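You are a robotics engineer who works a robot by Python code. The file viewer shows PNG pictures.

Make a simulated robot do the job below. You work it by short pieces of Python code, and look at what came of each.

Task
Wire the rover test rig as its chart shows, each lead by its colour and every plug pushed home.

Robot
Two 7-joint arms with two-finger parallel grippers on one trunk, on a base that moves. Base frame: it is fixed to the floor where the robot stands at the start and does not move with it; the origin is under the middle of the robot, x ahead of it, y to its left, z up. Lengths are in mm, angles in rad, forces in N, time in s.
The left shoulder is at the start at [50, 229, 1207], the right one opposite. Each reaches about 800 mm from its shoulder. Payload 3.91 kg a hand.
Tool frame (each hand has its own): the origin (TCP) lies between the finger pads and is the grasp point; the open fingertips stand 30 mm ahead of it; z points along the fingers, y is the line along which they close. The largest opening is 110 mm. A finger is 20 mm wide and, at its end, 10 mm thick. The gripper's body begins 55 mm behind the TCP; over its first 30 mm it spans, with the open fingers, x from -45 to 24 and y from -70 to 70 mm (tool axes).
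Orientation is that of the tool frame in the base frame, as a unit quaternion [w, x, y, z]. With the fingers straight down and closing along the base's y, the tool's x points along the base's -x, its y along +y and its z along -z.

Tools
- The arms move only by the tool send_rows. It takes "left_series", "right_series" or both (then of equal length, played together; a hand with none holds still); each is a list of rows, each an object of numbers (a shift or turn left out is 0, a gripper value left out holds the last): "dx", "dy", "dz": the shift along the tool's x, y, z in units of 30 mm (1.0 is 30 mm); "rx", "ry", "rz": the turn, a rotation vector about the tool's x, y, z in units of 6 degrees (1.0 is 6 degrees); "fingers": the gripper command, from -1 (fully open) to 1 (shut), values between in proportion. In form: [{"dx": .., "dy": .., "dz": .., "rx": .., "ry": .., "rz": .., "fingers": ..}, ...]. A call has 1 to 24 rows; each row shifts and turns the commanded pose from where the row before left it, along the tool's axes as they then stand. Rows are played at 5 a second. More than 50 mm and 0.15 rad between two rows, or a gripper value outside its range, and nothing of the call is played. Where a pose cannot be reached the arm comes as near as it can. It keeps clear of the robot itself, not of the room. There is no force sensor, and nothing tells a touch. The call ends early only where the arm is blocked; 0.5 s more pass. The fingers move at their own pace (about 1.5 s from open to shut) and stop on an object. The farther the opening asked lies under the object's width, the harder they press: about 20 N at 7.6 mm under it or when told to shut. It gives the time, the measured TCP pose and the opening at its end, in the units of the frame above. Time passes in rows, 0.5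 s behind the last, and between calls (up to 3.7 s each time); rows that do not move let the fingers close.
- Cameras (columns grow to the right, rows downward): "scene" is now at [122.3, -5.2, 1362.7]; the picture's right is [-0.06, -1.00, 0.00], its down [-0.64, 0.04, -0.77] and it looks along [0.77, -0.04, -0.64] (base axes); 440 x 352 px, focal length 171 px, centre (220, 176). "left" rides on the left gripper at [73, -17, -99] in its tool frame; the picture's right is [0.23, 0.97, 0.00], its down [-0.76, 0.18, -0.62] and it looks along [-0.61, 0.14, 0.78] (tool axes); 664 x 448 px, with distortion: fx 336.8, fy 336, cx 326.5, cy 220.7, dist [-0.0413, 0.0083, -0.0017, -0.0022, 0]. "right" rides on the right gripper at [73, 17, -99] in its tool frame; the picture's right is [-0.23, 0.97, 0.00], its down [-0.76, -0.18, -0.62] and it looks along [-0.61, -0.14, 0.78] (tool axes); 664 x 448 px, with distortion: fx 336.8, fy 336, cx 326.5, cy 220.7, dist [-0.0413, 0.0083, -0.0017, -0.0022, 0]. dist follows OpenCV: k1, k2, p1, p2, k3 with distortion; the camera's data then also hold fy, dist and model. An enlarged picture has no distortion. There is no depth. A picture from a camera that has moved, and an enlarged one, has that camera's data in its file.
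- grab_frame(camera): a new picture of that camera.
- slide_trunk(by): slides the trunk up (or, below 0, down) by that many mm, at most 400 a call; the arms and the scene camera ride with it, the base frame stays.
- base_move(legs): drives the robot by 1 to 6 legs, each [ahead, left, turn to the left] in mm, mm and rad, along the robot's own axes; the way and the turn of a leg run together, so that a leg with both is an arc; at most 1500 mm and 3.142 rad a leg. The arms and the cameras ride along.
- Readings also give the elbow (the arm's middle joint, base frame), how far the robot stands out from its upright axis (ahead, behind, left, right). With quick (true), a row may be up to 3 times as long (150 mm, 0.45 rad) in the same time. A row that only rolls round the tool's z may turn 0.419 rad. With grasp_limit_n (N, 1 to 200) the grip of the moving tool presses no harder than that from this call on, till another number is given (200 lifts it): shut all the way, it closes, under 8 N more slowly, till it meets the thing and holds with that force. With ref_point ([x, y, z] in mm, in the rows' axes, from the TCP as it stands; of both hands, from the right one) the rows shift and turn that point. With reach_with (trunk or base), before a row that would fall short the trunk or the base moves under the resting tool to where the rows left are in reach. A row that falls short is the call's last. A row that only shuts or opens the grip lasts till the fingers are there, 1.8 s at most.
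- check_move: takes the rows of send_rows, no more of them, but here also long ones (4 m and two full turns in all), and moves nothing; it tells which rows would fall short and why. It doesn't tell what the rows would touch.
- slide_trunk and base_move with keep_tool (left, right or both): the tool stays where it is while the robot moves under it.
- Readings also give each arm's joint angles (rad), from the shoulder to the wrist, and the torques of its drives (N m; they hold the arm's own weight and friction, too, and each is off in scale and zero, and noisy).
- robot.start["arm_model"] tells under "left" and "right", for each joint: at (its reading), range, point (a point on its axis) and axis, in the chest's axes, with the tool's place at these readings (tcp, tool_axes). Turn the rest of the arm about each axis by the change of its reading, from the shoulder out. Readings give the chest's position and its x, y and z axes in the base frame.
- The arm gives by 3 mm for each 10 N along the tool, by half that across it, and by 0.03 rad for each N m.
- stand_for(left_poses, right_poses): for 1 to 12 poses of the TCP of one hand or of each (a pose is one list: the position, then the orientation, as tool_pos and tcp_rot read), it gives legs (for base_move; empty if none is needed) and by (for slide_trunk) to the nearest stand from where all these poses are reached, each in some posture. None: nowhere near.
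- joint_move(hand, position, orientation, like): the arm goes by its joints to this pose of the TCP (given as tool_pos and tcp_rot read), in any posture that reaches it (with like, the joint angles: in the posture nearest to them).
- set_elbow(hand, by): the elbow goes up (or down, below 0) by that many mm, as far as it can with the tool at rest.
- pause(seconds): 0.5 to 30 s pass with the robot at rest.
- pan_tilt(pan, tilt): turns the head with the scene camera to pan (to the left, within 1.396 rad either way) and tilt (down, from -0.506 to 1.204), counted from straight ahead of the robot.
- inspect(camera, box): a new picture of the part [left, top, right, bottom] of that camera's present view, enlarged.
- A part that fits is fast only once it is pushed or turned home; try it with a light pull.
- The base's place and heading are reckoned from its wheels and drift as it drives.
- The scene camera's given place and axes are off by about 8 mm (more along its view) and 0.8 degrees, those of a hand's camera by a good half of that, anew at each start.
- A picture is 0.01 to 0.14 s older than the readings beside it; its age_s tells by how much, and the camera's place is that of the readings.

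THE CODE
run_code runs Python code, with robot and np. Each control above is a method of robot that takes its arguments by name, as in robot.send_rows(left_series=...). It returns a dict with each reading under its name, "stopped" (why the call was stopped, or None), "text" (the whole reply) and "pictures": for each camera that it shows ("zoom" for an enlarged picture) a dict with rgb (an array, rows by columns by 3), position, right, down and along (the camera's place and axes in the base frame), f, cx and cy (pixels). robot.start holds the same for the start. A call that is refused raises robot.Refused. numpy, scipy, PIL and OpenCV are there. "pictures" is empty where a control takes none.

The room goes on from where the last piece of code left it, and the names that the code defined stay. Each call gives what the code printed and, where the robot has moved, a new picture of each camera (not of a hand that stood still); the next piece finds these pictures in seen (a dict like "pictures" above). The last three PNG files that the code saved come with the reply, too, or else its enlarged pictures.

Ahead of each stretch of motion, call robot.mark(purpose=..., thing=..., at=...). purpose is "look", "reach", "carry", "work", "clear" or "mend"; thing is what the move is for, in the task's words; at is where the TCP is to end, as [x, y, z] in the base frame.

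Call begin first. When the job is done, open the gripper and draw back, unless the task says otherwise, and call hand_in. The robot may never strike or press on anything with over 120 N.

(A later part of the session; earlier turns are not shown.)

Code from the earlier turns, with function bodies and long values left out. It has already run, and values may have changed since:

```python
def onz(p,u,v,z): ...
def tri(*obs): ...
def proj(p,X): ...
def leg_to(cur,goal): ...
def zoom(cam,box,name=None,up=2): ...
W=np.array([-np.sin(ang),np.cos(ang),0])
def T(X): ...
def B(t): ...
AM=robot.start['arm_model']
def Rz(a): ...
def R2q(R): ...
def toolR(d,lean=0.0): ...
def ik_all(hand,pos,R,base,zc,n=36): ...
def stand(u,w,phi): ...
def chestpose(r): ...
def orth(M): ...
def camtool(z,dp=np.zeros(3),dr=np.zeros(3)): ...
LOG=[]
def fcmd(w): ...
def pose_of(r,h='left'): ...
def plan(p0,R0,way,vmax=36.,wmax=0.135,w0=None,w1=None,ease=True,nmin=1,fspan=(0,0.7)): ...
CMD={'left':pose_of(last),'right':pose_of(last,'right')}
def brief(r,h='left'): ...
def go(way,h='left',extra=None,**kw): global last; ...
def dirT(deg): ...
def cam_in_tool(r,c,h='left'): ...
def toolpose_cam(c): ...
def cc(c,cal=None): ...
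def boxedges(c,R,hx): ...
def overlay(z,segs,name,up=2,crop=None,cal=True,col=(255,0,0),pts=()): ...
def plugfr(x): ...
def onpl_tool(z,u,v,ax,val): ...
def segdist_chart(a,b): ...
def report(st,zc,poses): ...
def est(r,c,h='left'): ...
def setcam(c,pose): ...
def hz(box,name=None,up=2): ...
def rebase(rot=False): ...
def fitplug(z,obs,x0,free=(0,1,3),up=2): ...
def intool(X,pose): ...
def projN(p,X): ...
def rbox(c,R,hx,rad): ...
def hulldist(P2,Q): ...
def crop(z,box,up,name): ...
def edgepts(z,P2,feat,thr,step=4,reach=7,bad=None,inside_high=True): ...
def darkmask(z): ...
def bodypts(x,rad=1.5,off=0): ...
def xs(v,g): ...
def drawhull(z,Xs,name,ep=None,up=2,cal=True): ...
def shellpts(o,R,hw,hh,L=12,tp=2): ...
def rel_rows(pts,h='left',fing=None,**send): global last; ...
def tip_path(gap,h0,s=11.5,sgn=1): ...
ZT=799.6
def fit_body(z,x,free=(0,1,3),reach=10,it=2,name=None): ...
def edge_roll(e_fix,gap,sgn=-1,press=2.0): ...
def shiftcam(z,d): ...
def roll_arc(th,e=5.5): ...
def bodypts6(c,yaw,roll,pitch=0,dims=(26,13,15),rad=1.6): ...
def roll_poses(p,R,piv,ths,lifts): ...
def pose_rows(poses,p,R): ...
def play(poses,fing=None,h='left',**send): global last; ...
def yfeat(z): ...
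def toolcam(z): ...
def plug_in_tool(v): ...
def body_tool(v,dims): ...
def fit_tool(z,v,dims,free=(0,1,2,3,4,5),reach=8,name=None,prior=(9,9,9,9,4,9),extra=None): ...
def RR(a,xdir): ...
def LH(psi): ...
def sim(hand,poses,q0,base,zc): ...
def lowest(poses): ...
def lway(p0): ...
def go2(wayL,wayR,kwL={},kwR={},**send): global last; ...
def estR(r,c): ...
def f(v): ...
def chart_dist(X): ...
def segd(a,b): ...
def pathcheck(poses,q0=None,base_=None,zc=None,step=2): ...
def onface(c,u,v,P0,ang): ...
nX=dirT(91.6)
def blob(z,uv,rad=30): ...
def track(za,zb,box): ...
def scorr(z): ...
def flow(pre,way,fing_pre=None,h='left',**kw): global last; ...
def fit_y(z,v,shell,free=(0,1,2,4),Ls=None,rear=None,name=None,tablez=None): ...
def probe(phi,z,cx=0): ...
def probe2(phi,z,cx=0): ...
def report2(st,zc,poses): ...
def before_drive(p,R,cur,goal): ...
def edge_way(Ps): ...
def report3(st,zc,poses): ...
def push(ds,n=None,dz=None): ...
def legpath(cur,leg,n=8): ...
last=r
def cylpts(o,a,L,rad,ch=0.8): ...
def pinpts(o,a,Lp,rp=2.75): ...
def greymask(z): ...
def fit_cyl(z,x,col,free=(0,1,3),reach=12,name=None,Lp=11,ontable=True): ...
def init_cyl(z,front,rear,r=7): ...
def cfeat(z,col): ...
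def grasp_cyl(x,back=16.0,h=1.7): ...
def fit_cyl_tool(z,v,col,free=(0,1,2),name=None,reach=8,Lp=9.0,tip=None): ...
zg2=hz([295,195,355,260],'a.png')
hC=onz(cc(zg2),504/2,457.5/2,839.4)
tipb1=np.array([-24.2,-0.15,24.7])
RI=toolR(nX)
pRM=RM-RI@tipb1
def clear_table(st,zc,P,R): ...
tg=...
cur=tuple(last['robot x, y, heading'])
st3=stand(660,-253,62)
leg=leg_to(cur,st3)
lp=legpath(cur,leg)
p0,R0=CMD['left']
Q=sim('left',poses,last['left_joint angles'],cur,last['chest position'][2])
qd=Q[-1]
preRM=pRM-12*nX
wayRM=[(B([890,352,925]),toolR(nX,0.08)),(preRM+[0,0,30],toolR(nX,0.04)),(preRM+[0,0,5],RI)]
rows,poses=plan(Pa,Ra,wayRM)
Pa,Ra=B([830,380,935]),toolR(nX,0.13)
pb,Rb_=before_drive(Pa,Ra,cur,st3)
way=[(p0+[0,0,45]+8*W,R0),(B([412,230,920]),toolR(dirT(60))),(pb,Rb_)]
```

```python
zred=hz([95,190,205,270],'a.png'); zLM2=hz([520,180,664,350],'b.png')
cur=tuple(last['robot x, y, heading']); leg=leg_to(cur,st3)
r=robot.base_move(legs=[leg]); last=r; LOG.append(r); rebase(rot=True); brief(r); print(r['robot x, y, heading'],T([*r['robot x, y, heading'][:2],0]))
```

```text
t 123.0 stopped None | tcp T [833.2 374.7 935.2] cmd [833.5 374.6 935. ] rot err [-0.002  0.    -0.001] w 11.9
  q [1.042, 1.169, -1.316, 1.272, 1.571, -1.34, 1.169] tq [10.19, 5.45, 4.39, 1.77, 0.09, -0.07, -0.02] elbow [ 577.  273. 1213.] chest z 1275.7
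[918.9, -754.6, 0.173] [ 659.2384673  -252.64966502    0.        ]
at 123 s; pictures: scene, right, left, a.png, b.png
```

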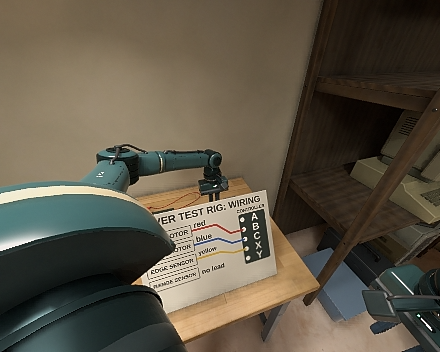

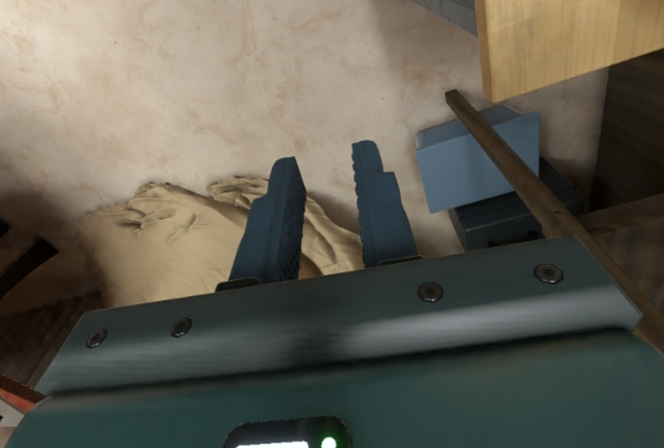

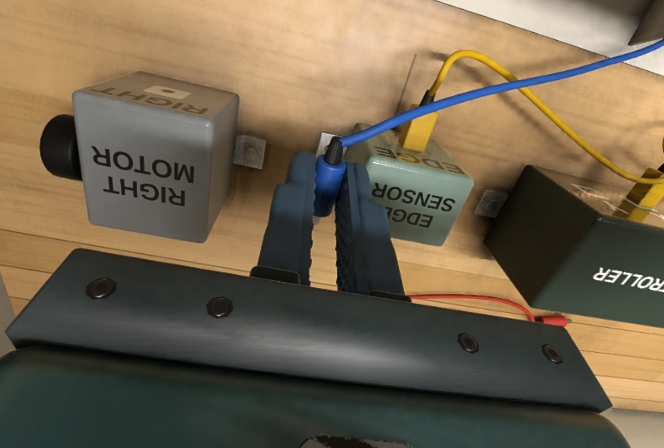

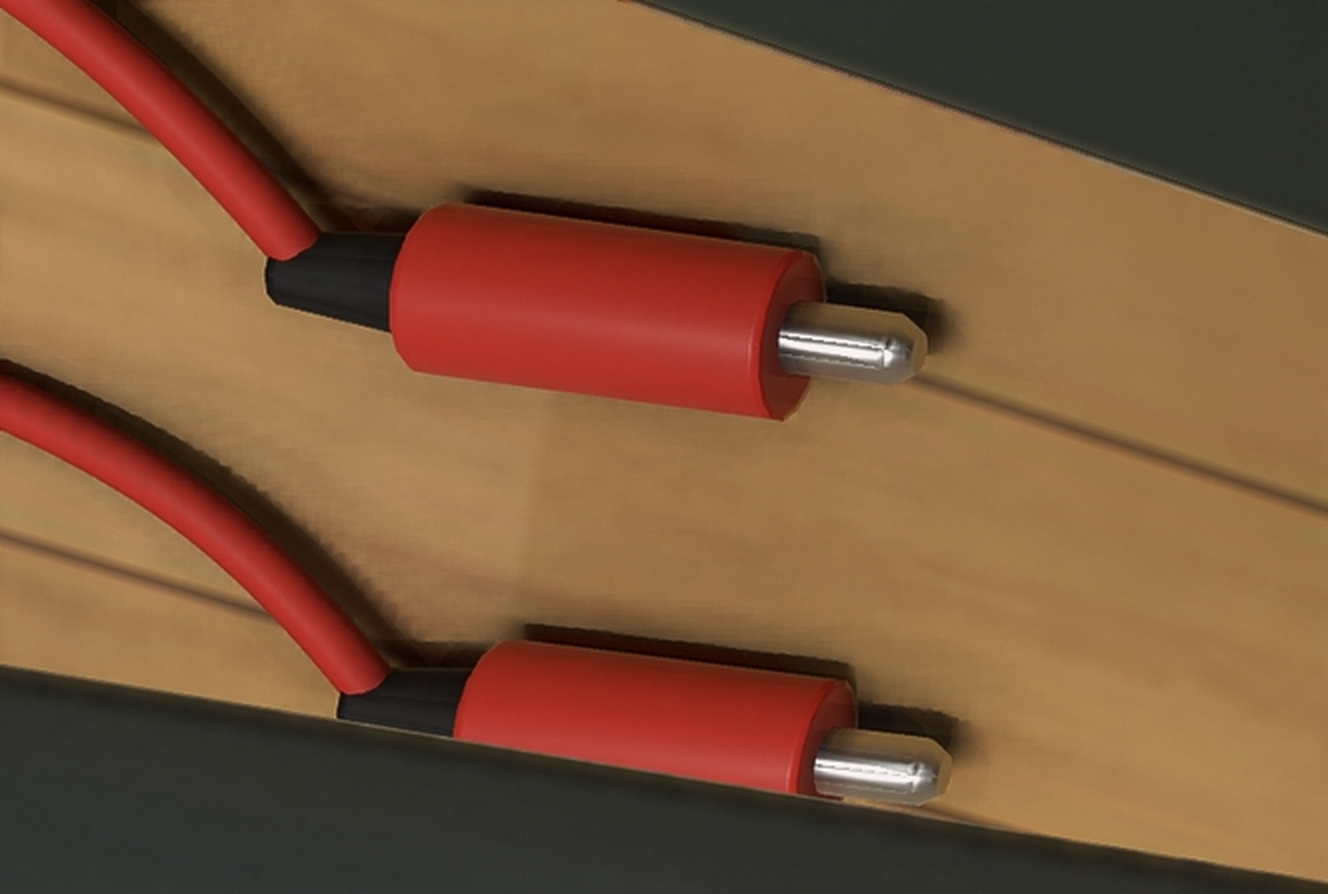

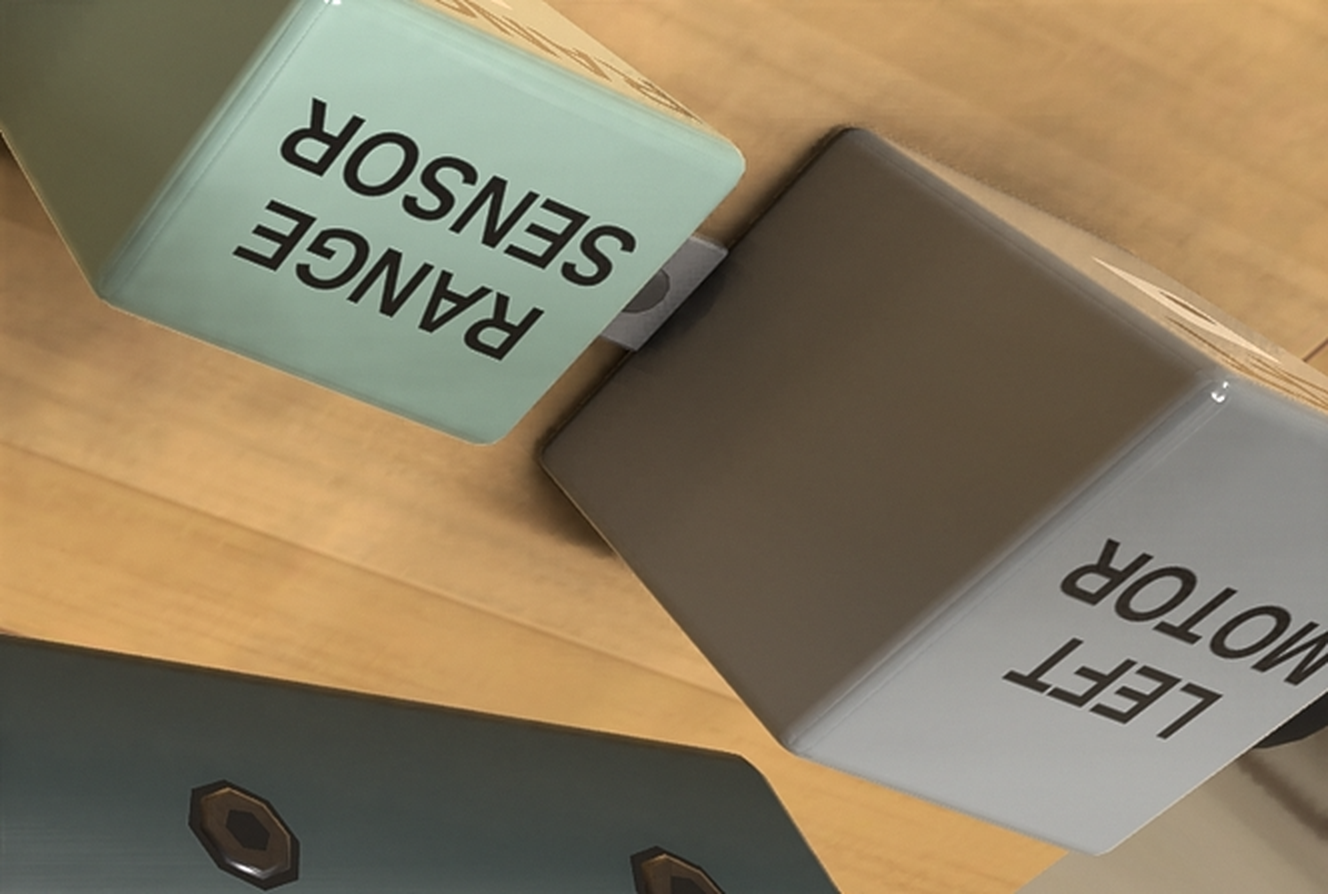

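```python
zj1=hz([110,60,240,148],'a.png'); zj2=hz([464,0,664,135],'b.png'); zj3=zoom('scene',[130,170,230,250],'c.png')
zj4=hz([380,70,480,190])
```

```text
at 123 s; pictures: a.png, b.png, c.png
```

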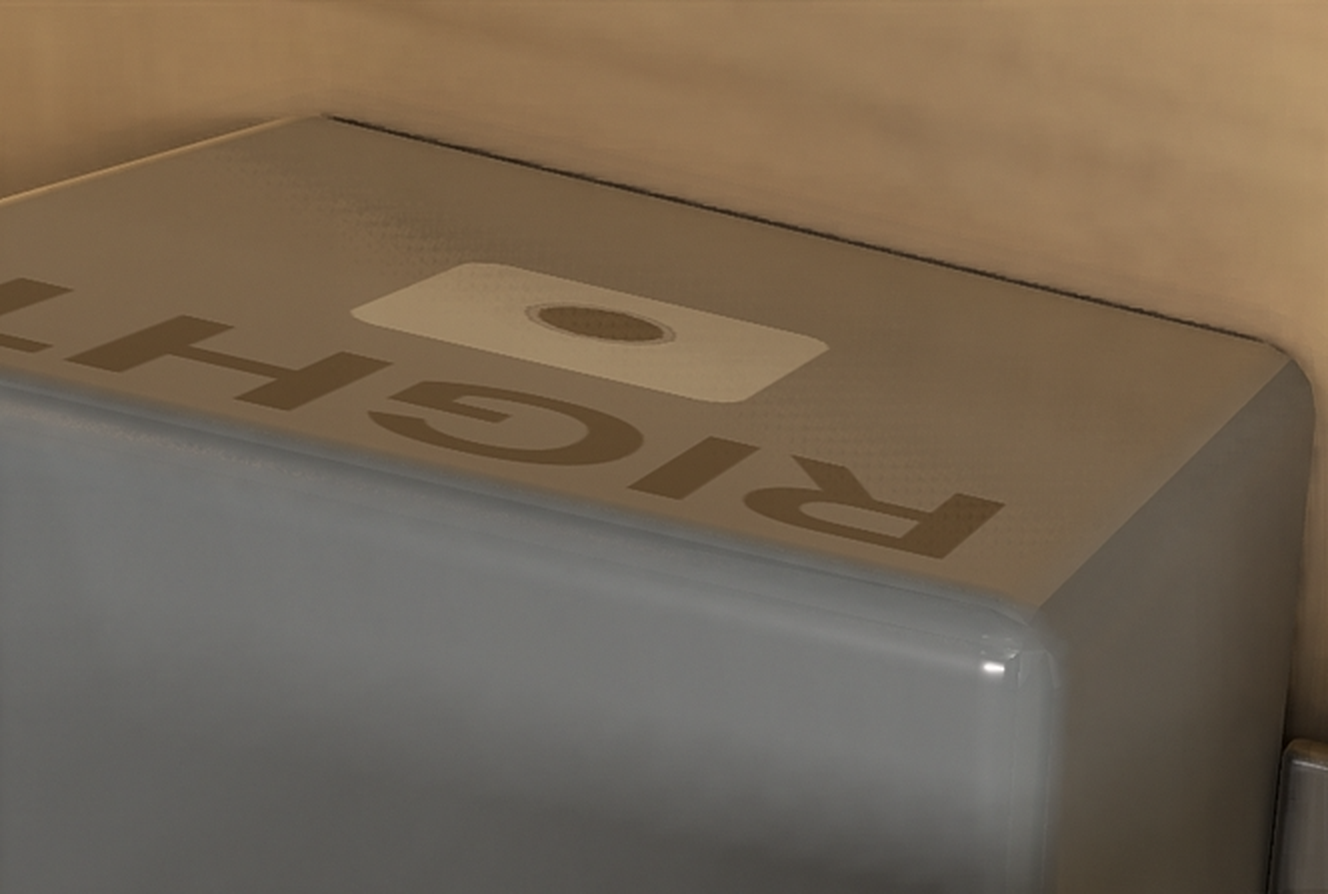

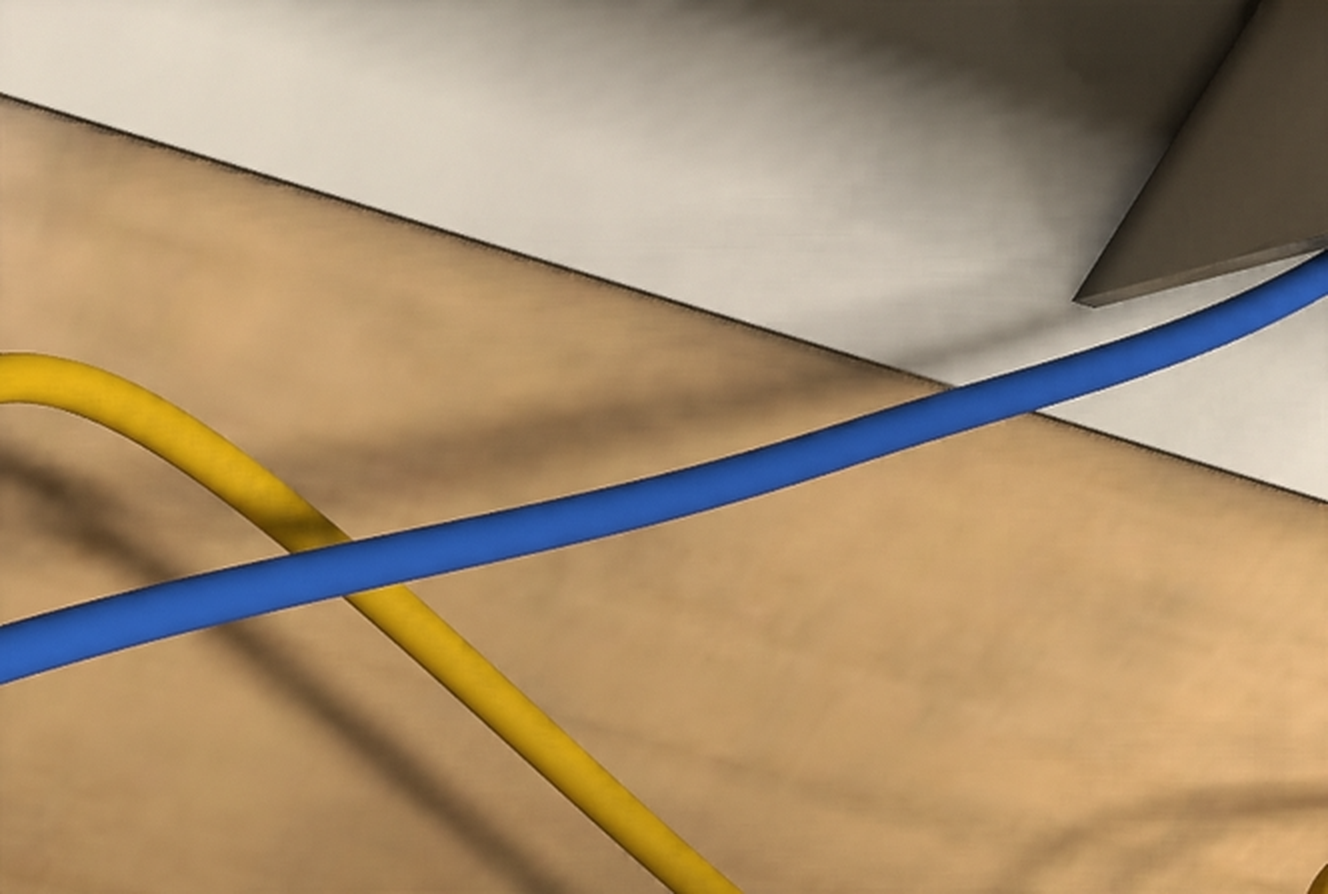

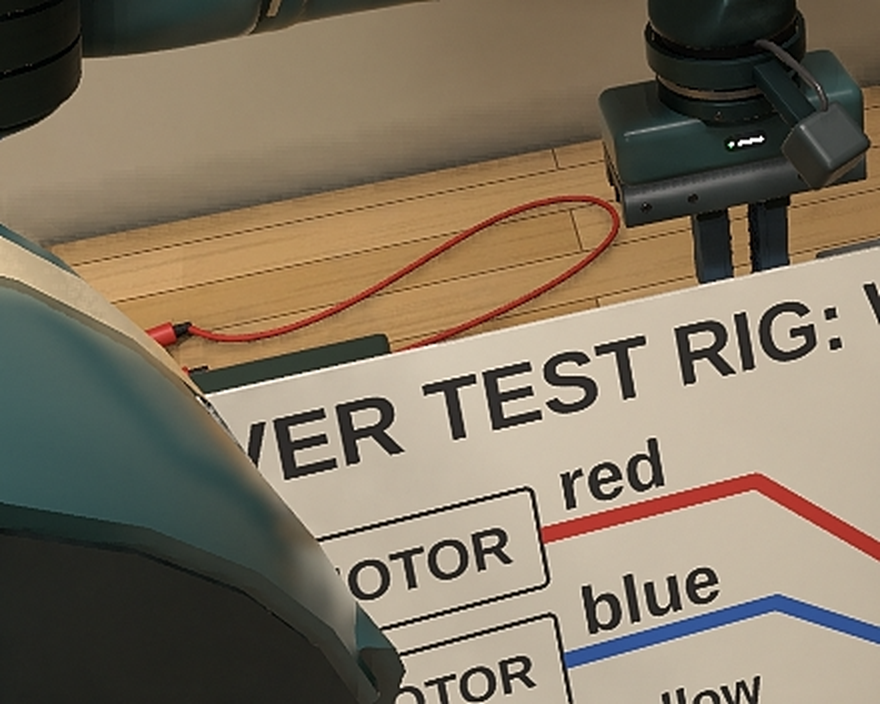

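```python
c=cc(zj1); e1=onz(c,335/2,118/2,ZT); e2=onz(c,1255/2,342/2,ZT); print(T(e1),T(e2),np.degrees(np.arctan2(*(T(e1)-T(e2))[1::-1])))
print(T(onz(c,600/2,324/2,839.4)),T(onface(c,600/2,324/2,(e1+e2)/2,1.6)))
print(T(onface(c,1025/2,612/2,(e1+e2)/2,1.6)))
L=seen['left']; Lc=cc(setcam(dict(L),est(last,L)))
print('gusset foot',T(onz(cc(zj2),1085/2,303/2,ZT+2)),'foot edge',T(onz(cc(zj2),5/2,98/2,ZT+1)),T(onz(cc(zj2),1320/2,502/2,ZT+1)))
RM=onz(c,600/2,324/2,839.4); pRM=RM-RI@tipb1; preRM=pRM-10*nX
wayRM=[(B([895,358,925]),toolR(nX,0.15)),(preRM+[0,0,32]+2*nX,toolR(nX,0.12)),(preRM+[0,0,5],RI)]
rows,poses=plan(*CMD['left'],wayRM); pathcheck(poses,step=1)
for p,R in poses: print(T(p+R@tipb1).round())
```

```text
[958.45804488 370.03723151 799.6       ] [897.14112429 368.87691    799.6       ] 1.084098664403794
[926.88843211 368.26266233 839.4       ] [928.47924417 369.47605536 834.9395769 ]
[894.1297831  368.51658804 871.52927906]
gusset foot [642.9559591  268.07719685 801.6       ] foot edge [763.8327716  281.20812074 800.6       ] [601.33800944 277.52401405 800.6       ]
0 [849. 372. 934.] hand 39 low 104 wrist 167 fore 133 upper 141 elb [ 587.  276. 1206.] [ 1.1  1.1 -1.3  1.3  1.6 -1.4  1.2]
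1 [878. 365. 930.] hand 35 low 99 wrist 160 fore 126 upper 133 elb [ 613.  273. 1198.] [ 1.1  1.  -1.3  1.2  1.5 -1.4  1.2]
2 [902. 354. 922.] hand 29 low 91 wrist 148 fore 116 upper 125 elb [ 634.  270. 1191.] [ 1.1  1.  -1.3  1.1  1.5 -1.4  1.2]
3 [924. 339. 904.] hand 24 low 74 wrist 125 fore 99 upper 114 elb [ 654.  263. 1180.] [ 1.1  0.9 -1.3  1.1  1.5 -1.3  1.3]
4 [928. 335. 882.] hand 27 low 52 wrist 105 fore 82 upper 106 elb [ 658.  260. 1173.] [ 1.1  0.9 -1.4  1.1  1.4 -1.3  1.3]
5 [928. 334. 869.] hand 31 low 40 wrist 95 fore 72 upper 101 elb [ 658.  258. 1169.] [ 1.   0.9 -1.4  1.1  1.4 -1.2  1.4]
[849. 393. 907.]
[877. 385. 902.]
[901. 375. 894.]
[924. 360. 877.]
[928. 357. 856.]
[927. 358. 844.]
at 123 s; pictures: none, as the robot has not moved
```

```python
robot.mark(purpose='carry',thing='blue plug to RIGHT MOTOR',at=[float(v) for v in preRM+[0,0,5]])
r=flow([],wayRM,vmax=28)
zk1=hz([295,195,355,260],'a.png'); zk0=hz([250,130,400,280],'b.png')
posek=toolpose_cam(zk1); print(T(posek[0]).round(2),intool(RM,posek).round(2),(proj(cc(zk1),RM)*2).round())
```

```text
t 124.8 stopped None | tcp T [927.5 336.4 868.5] cmd [927.7 334.1 869.1] rot err [-0.003  0.     0.005] w 11.9
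  q [1.021, 0.857, -1.361, 1.108, 1.346, -1.222, 1.367] tq [11.97, 5.22, 4.05, 2.67, 0.09, 0.14, -0.12] elbow [ 659.  253. 1162.] chest z 1275.7
[928.37 335.96 868.47] [-32.4   0.5  29. ] [485. 496.]
at 125 s; pictures: scene, left, a.png, b.png
```

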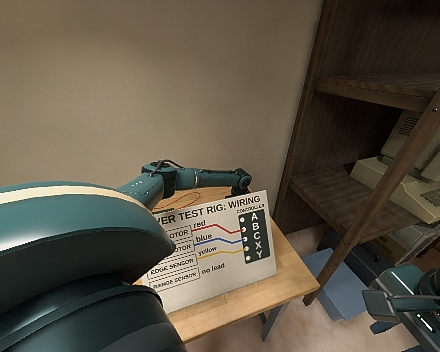

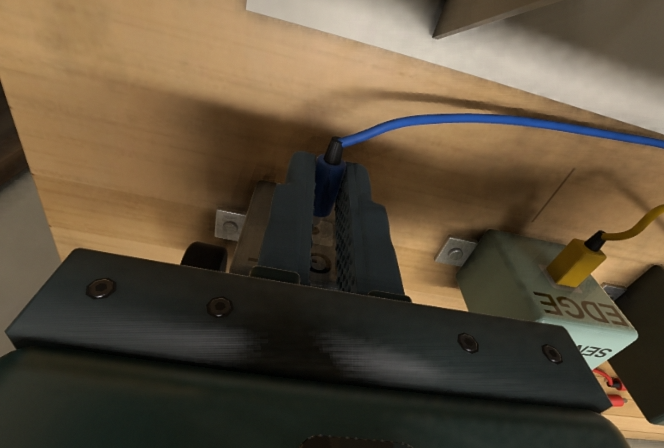

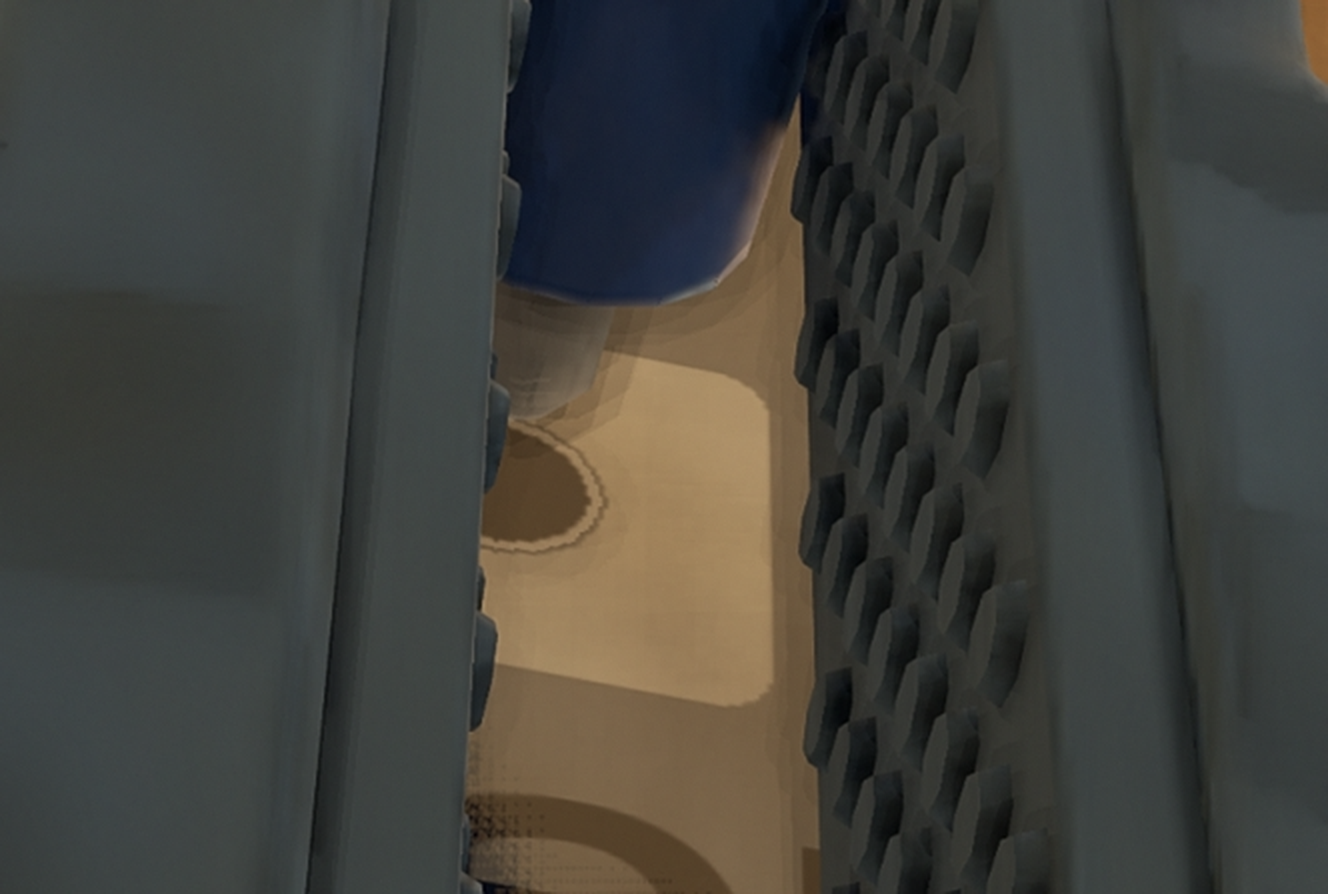

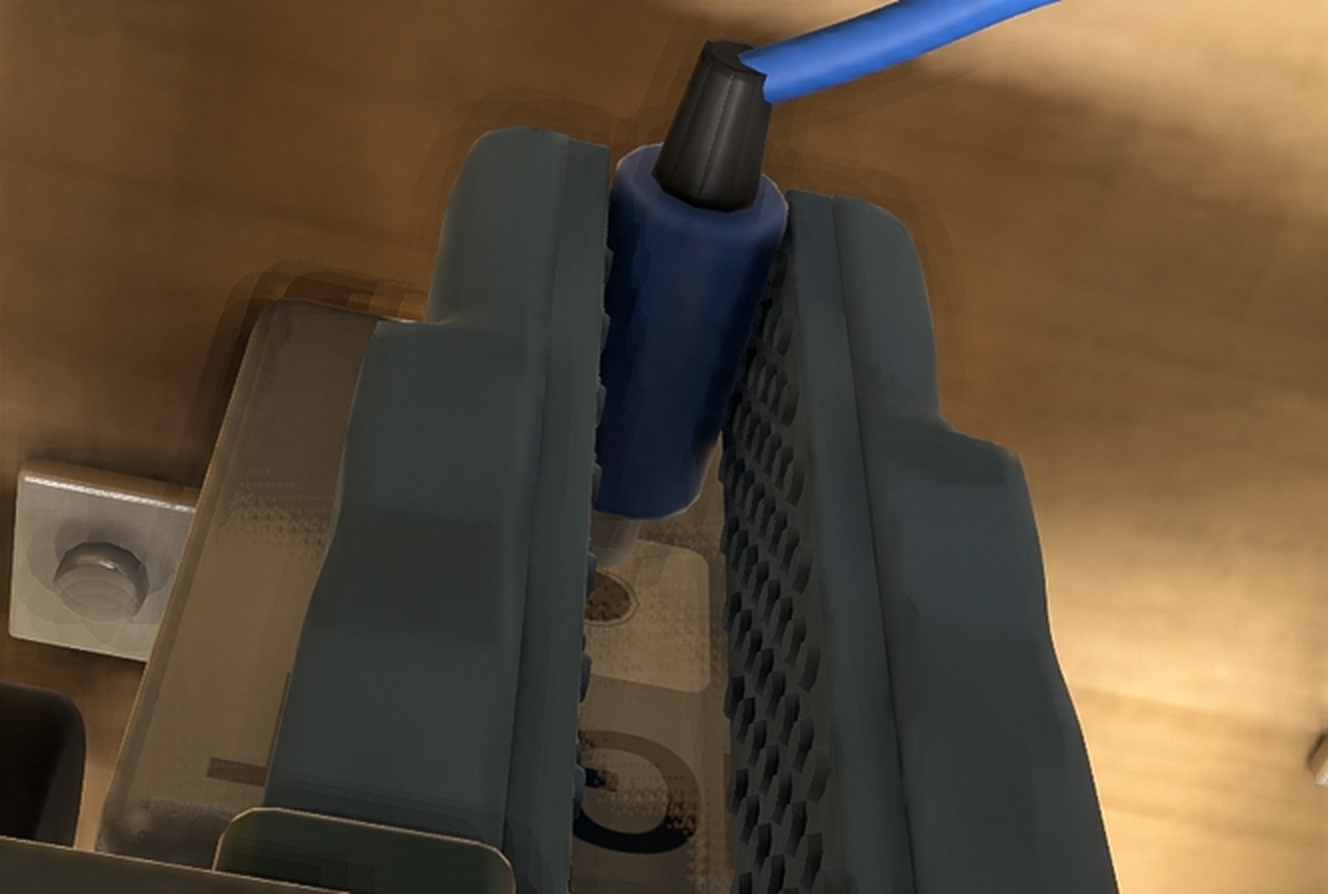

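```python
X,res=tri((cc(zj1),300,162),(cc(zk1),515/2,486/2)); print(T(X).round(2),res)
hR=onz(cc(zk1),515/2,486/2,839.4); print(T(hR).round(2),intool(hR,posek).round(2))
for z_,h_,uvs in ((zk1,hR,[(620,354),(620,686),(772,540)]),(zg2,hC,[(620,327),(620,652),(754,500)])):
    print([ (T(onface(cc(z_),u/2,v/2,h_,1.6))-T(h_)).round(2) for u,v in uvs])
zs9=zoom('scene',[150,150,270,246],'a.png')
pathcheck([(posek[0],posek[1])])
```

```text
[926.31 367.75 839.75] [0.6, 0.6]
[925.92 367.5  839.4 ] [-31.67   1.49  29.  ]
[array([-3.85, -0.11, -9.11]), array([-4.19, -0.12,  9.85]), array([-9.86, -0.28,  0.24])]
[array([-4.42, -0.12, -9.36]), array([-4.65, -0.13,  9.82]), array([-9.82, -0.27, -0.18])]
0 [928. 336. 868.] hand 33 low 39 wrist 97 fore 71 upper 98 elb [ 658.  257. 1165.] [ 1.   0.9 -1.4  1.1  1.3 -1.2  1.4]
at 125 s; pictures: a.png
```

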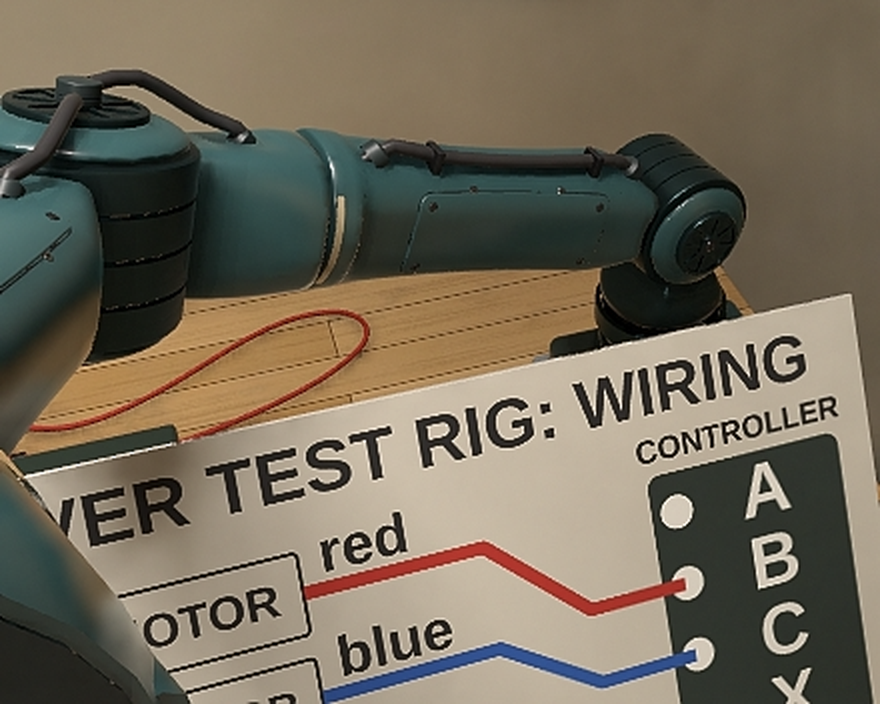

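```python
pc,Rc=CMD['left']; dl=posek[1]@(intool(hR,posek)-tipb1)
robot.mark(purpose='work',thing='blue plug into RIGHT MOTOR',at=[float(v) for v in pc+dl+9*nX])
r=play([(pc+dl*[0.3,0.3,0.7],Rc),(pc+dl-1.5*nX,Rc)])
zk2=hz([295,195,355,260],'a.png')
pose4=toolpose_cam(zk2); print(T(pose4[0]).round(2),intool(hR,pose4).round(2),(proj(cc(zk2),hR)*2).round(),(proj(toolcam(zk2),tipb1+[-1.5,0,0])*2).round())
```

```text
t 125.5 stopped None | tcp T [925.7 340.5 865.2] cmd [925.9 340.  864.8] rot err [-0.003  0.     0.005] w 11.9
  q [1.012, 0.852, -1.358, 1.082, 1.349, -1.211, 1.344] tq [12.04, 4.01, 3.62, 2.61, 0.0, 0.17, -0.03] elbow [ 662.  253. 1164.] chest z 1275.7
[926.23 340.27 864.32] [-27.3   -0.51  24.84] [483. 460.] [502. 431.]
at 126 s; pictures: scene, left, a.png
```

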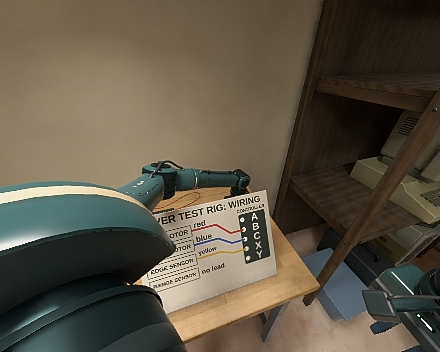

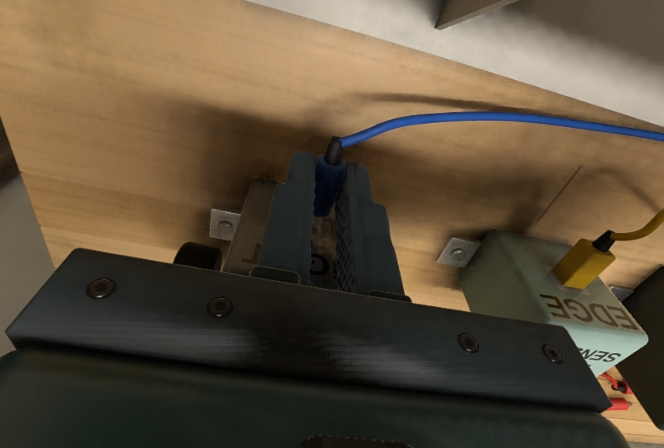

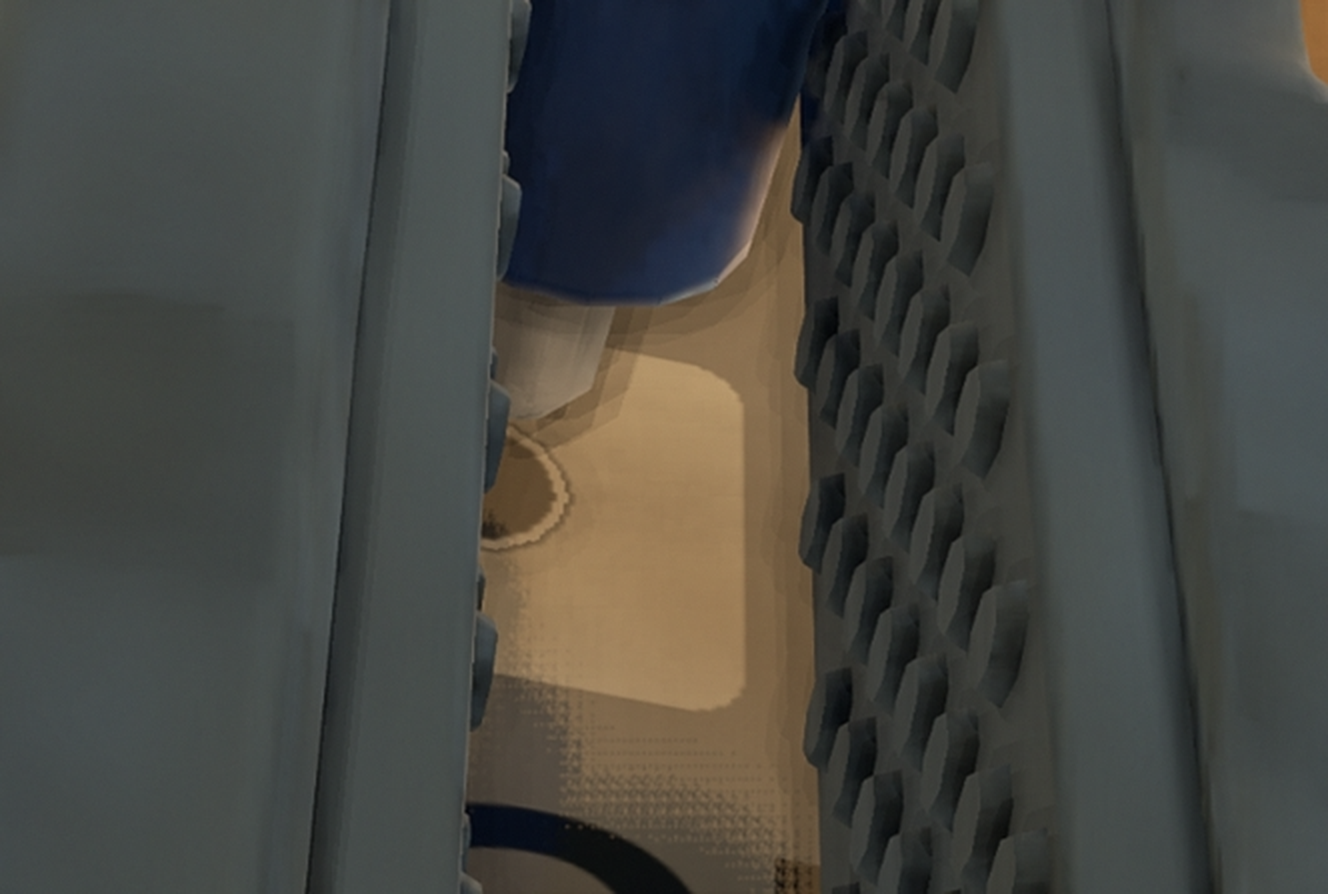

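```python
h4=onpl_tool(zk2,477/2,483/2,0,-27.7); print(h4.round(2))
pc,Rc=CMD['left']; cor=Rc@np.array([0,h4[1]-tipb1[1],h4[2]-tipb1[2]])
r=play([(pc+cor+1*nX,Rc),(pc+cor+4*nX,Rc),(pc+cor+7.5*nX,Rc)])
zk3=hz([295,195,355,260],'a.png')
pose5=toolpose_cam(zk3); print(T(pose5[0]).round(2),intool(hR,pose5).round(2),(proj(cc(zk3),hR)*2).round())
```

```text
[-27.7  -0.6  24. ]
t 126.5 stopped None | tcp T [927.  344.2 864.3] cmd [926.1 347.5 865.5] rot err [-0.007 -0.    -0.   ] w 11.9
  q [1.016, 0.845, -1.353, 1.054, 1.358, -1.215, 1.318] tq [12.94, 5.55, 4.32, 1.27, -0.29, 0.01, -0.1] elbow [ 663.  251. 1165.] chest z 1275.6
[927.17 345.21 864.51] [-22.48   0.67  24.97] [544. 362.]
at 127 s; pictures: scene, left, a.png
```

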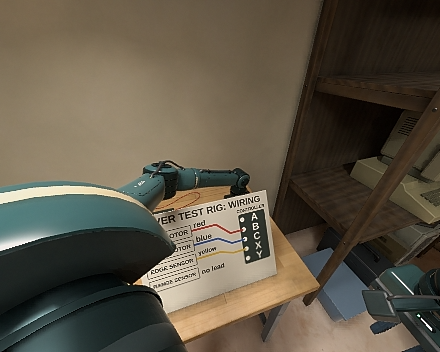

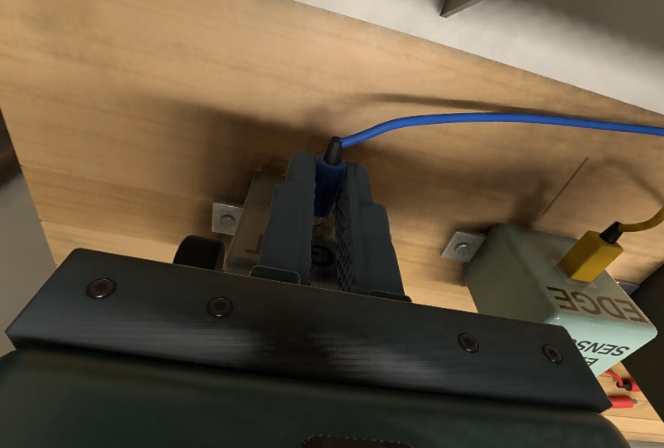

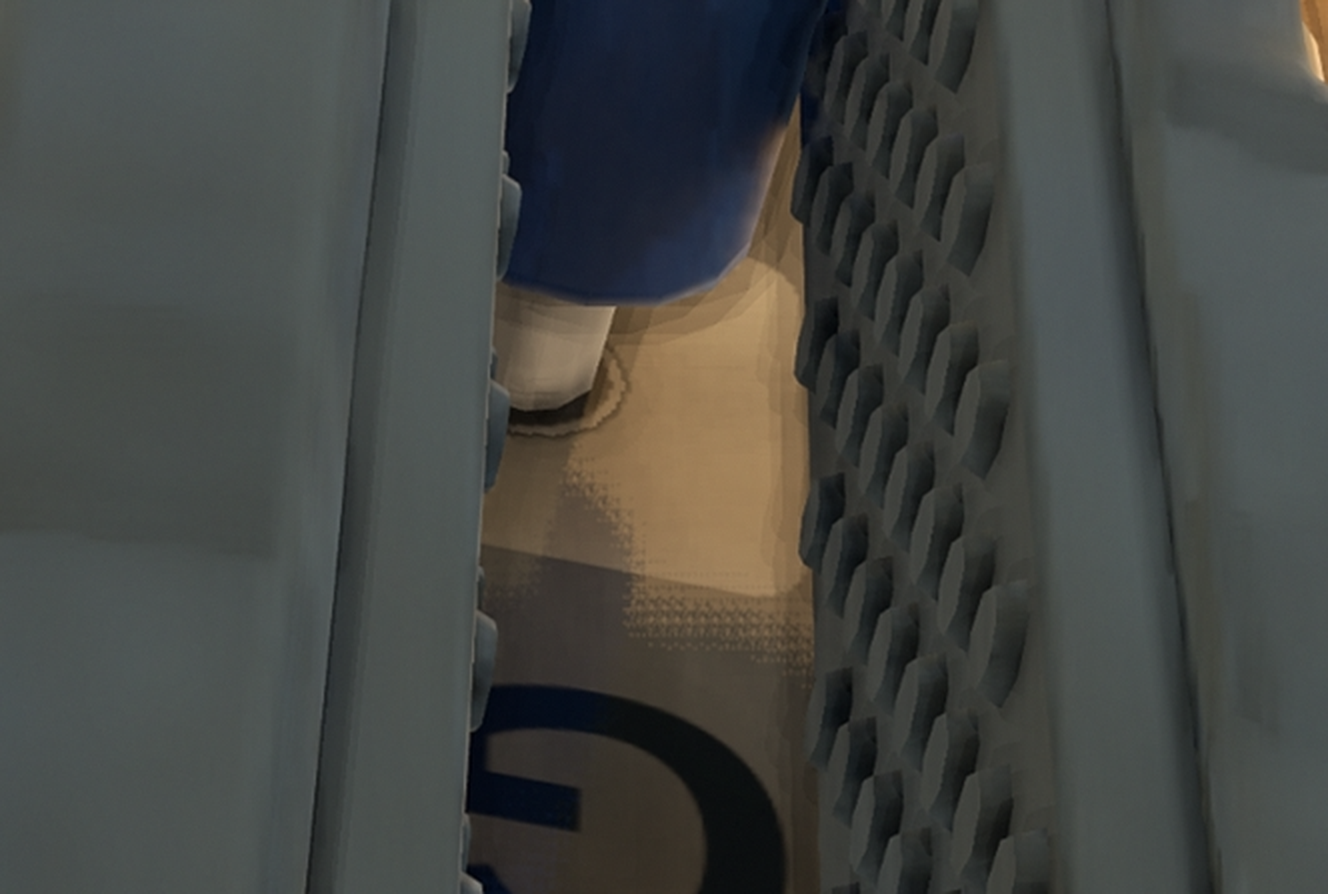

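```python
r=push([3,6,9,12,14.5])
zk4=hz([295,195,355,260],'a.png')
pose6=toolpose_cam(zk4); print(T(pose6[0]).round(2),intool(hR,pose6).round(2),(proj(cc(zk4),hR)*2).round())
```

```text
t 127.8 stopped None | tcp T [926.8 353.9 865.9] cmd [925.7 362.  865.5] rot err [-0.019  0.008 -0.   ] w 11.9
  q [1.019, 0.826, -1.34, 0.984, 1.381, -1.222, 1.257] tq [14.39, 10.75, 4.07, -2.43, -2.3, 1.14, -0.12] elbow [ 666.  248. 1162.] chest z 1274.6
[926.94 353.83 864.84] [-14.17   0.64  25.17] [597. 174.]
at 128 s; pictures: scene, left, a.png
```

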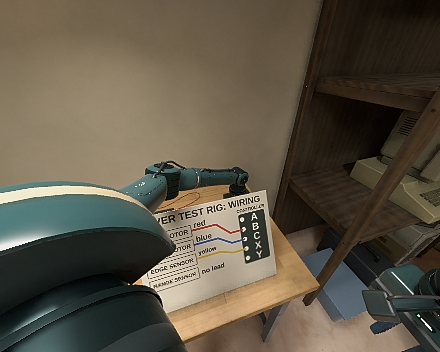

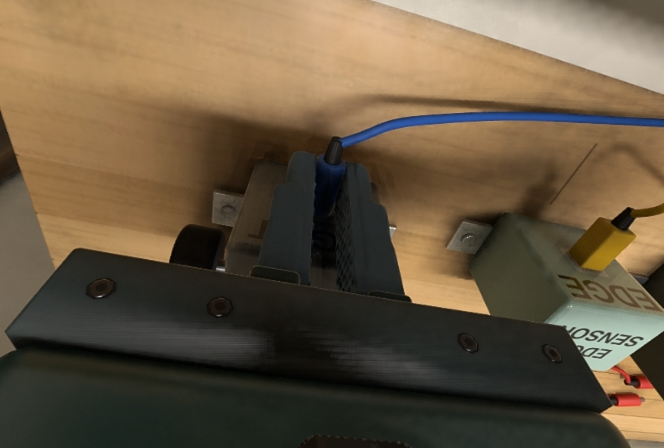

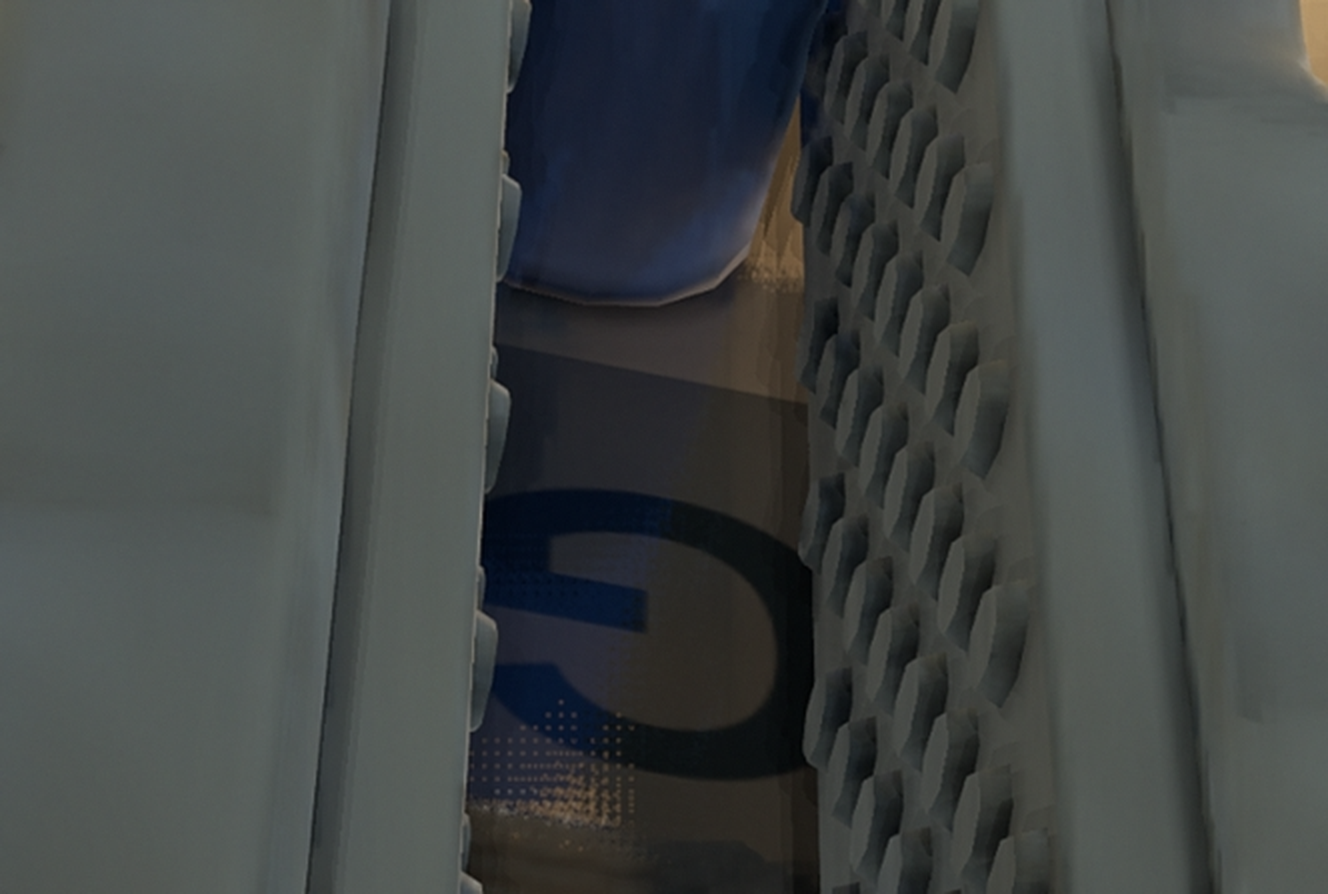

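```python
r=push([-4,-9,-12.5])
zk5=hz([295,195,355,260],'b.png')
print('pulled',track(zk4,zk5,[255,160,395,400]),track(zk4,zk5,[265,60,380,160]))
```

```text
t 128.6 stopped None | tcp T [927.1 352.6 864.2] cmd [926.  349.5 865.5] rot err [ 0.002 -0.009  0.002] w 11.9
  q [1.042, 0.85, -1.396, 1.038, 1.382, -1.19, 1.306] tq [9.91, 4.33, 2.66, 3.53, 0.86, -1.41, 0.06] elbow [ 663.  252. 1168.] chest z 1275.4
pulled (0, 7, 0.9) (0, 0, 0.96)
at 129 s; pictures: scene, b.png
```

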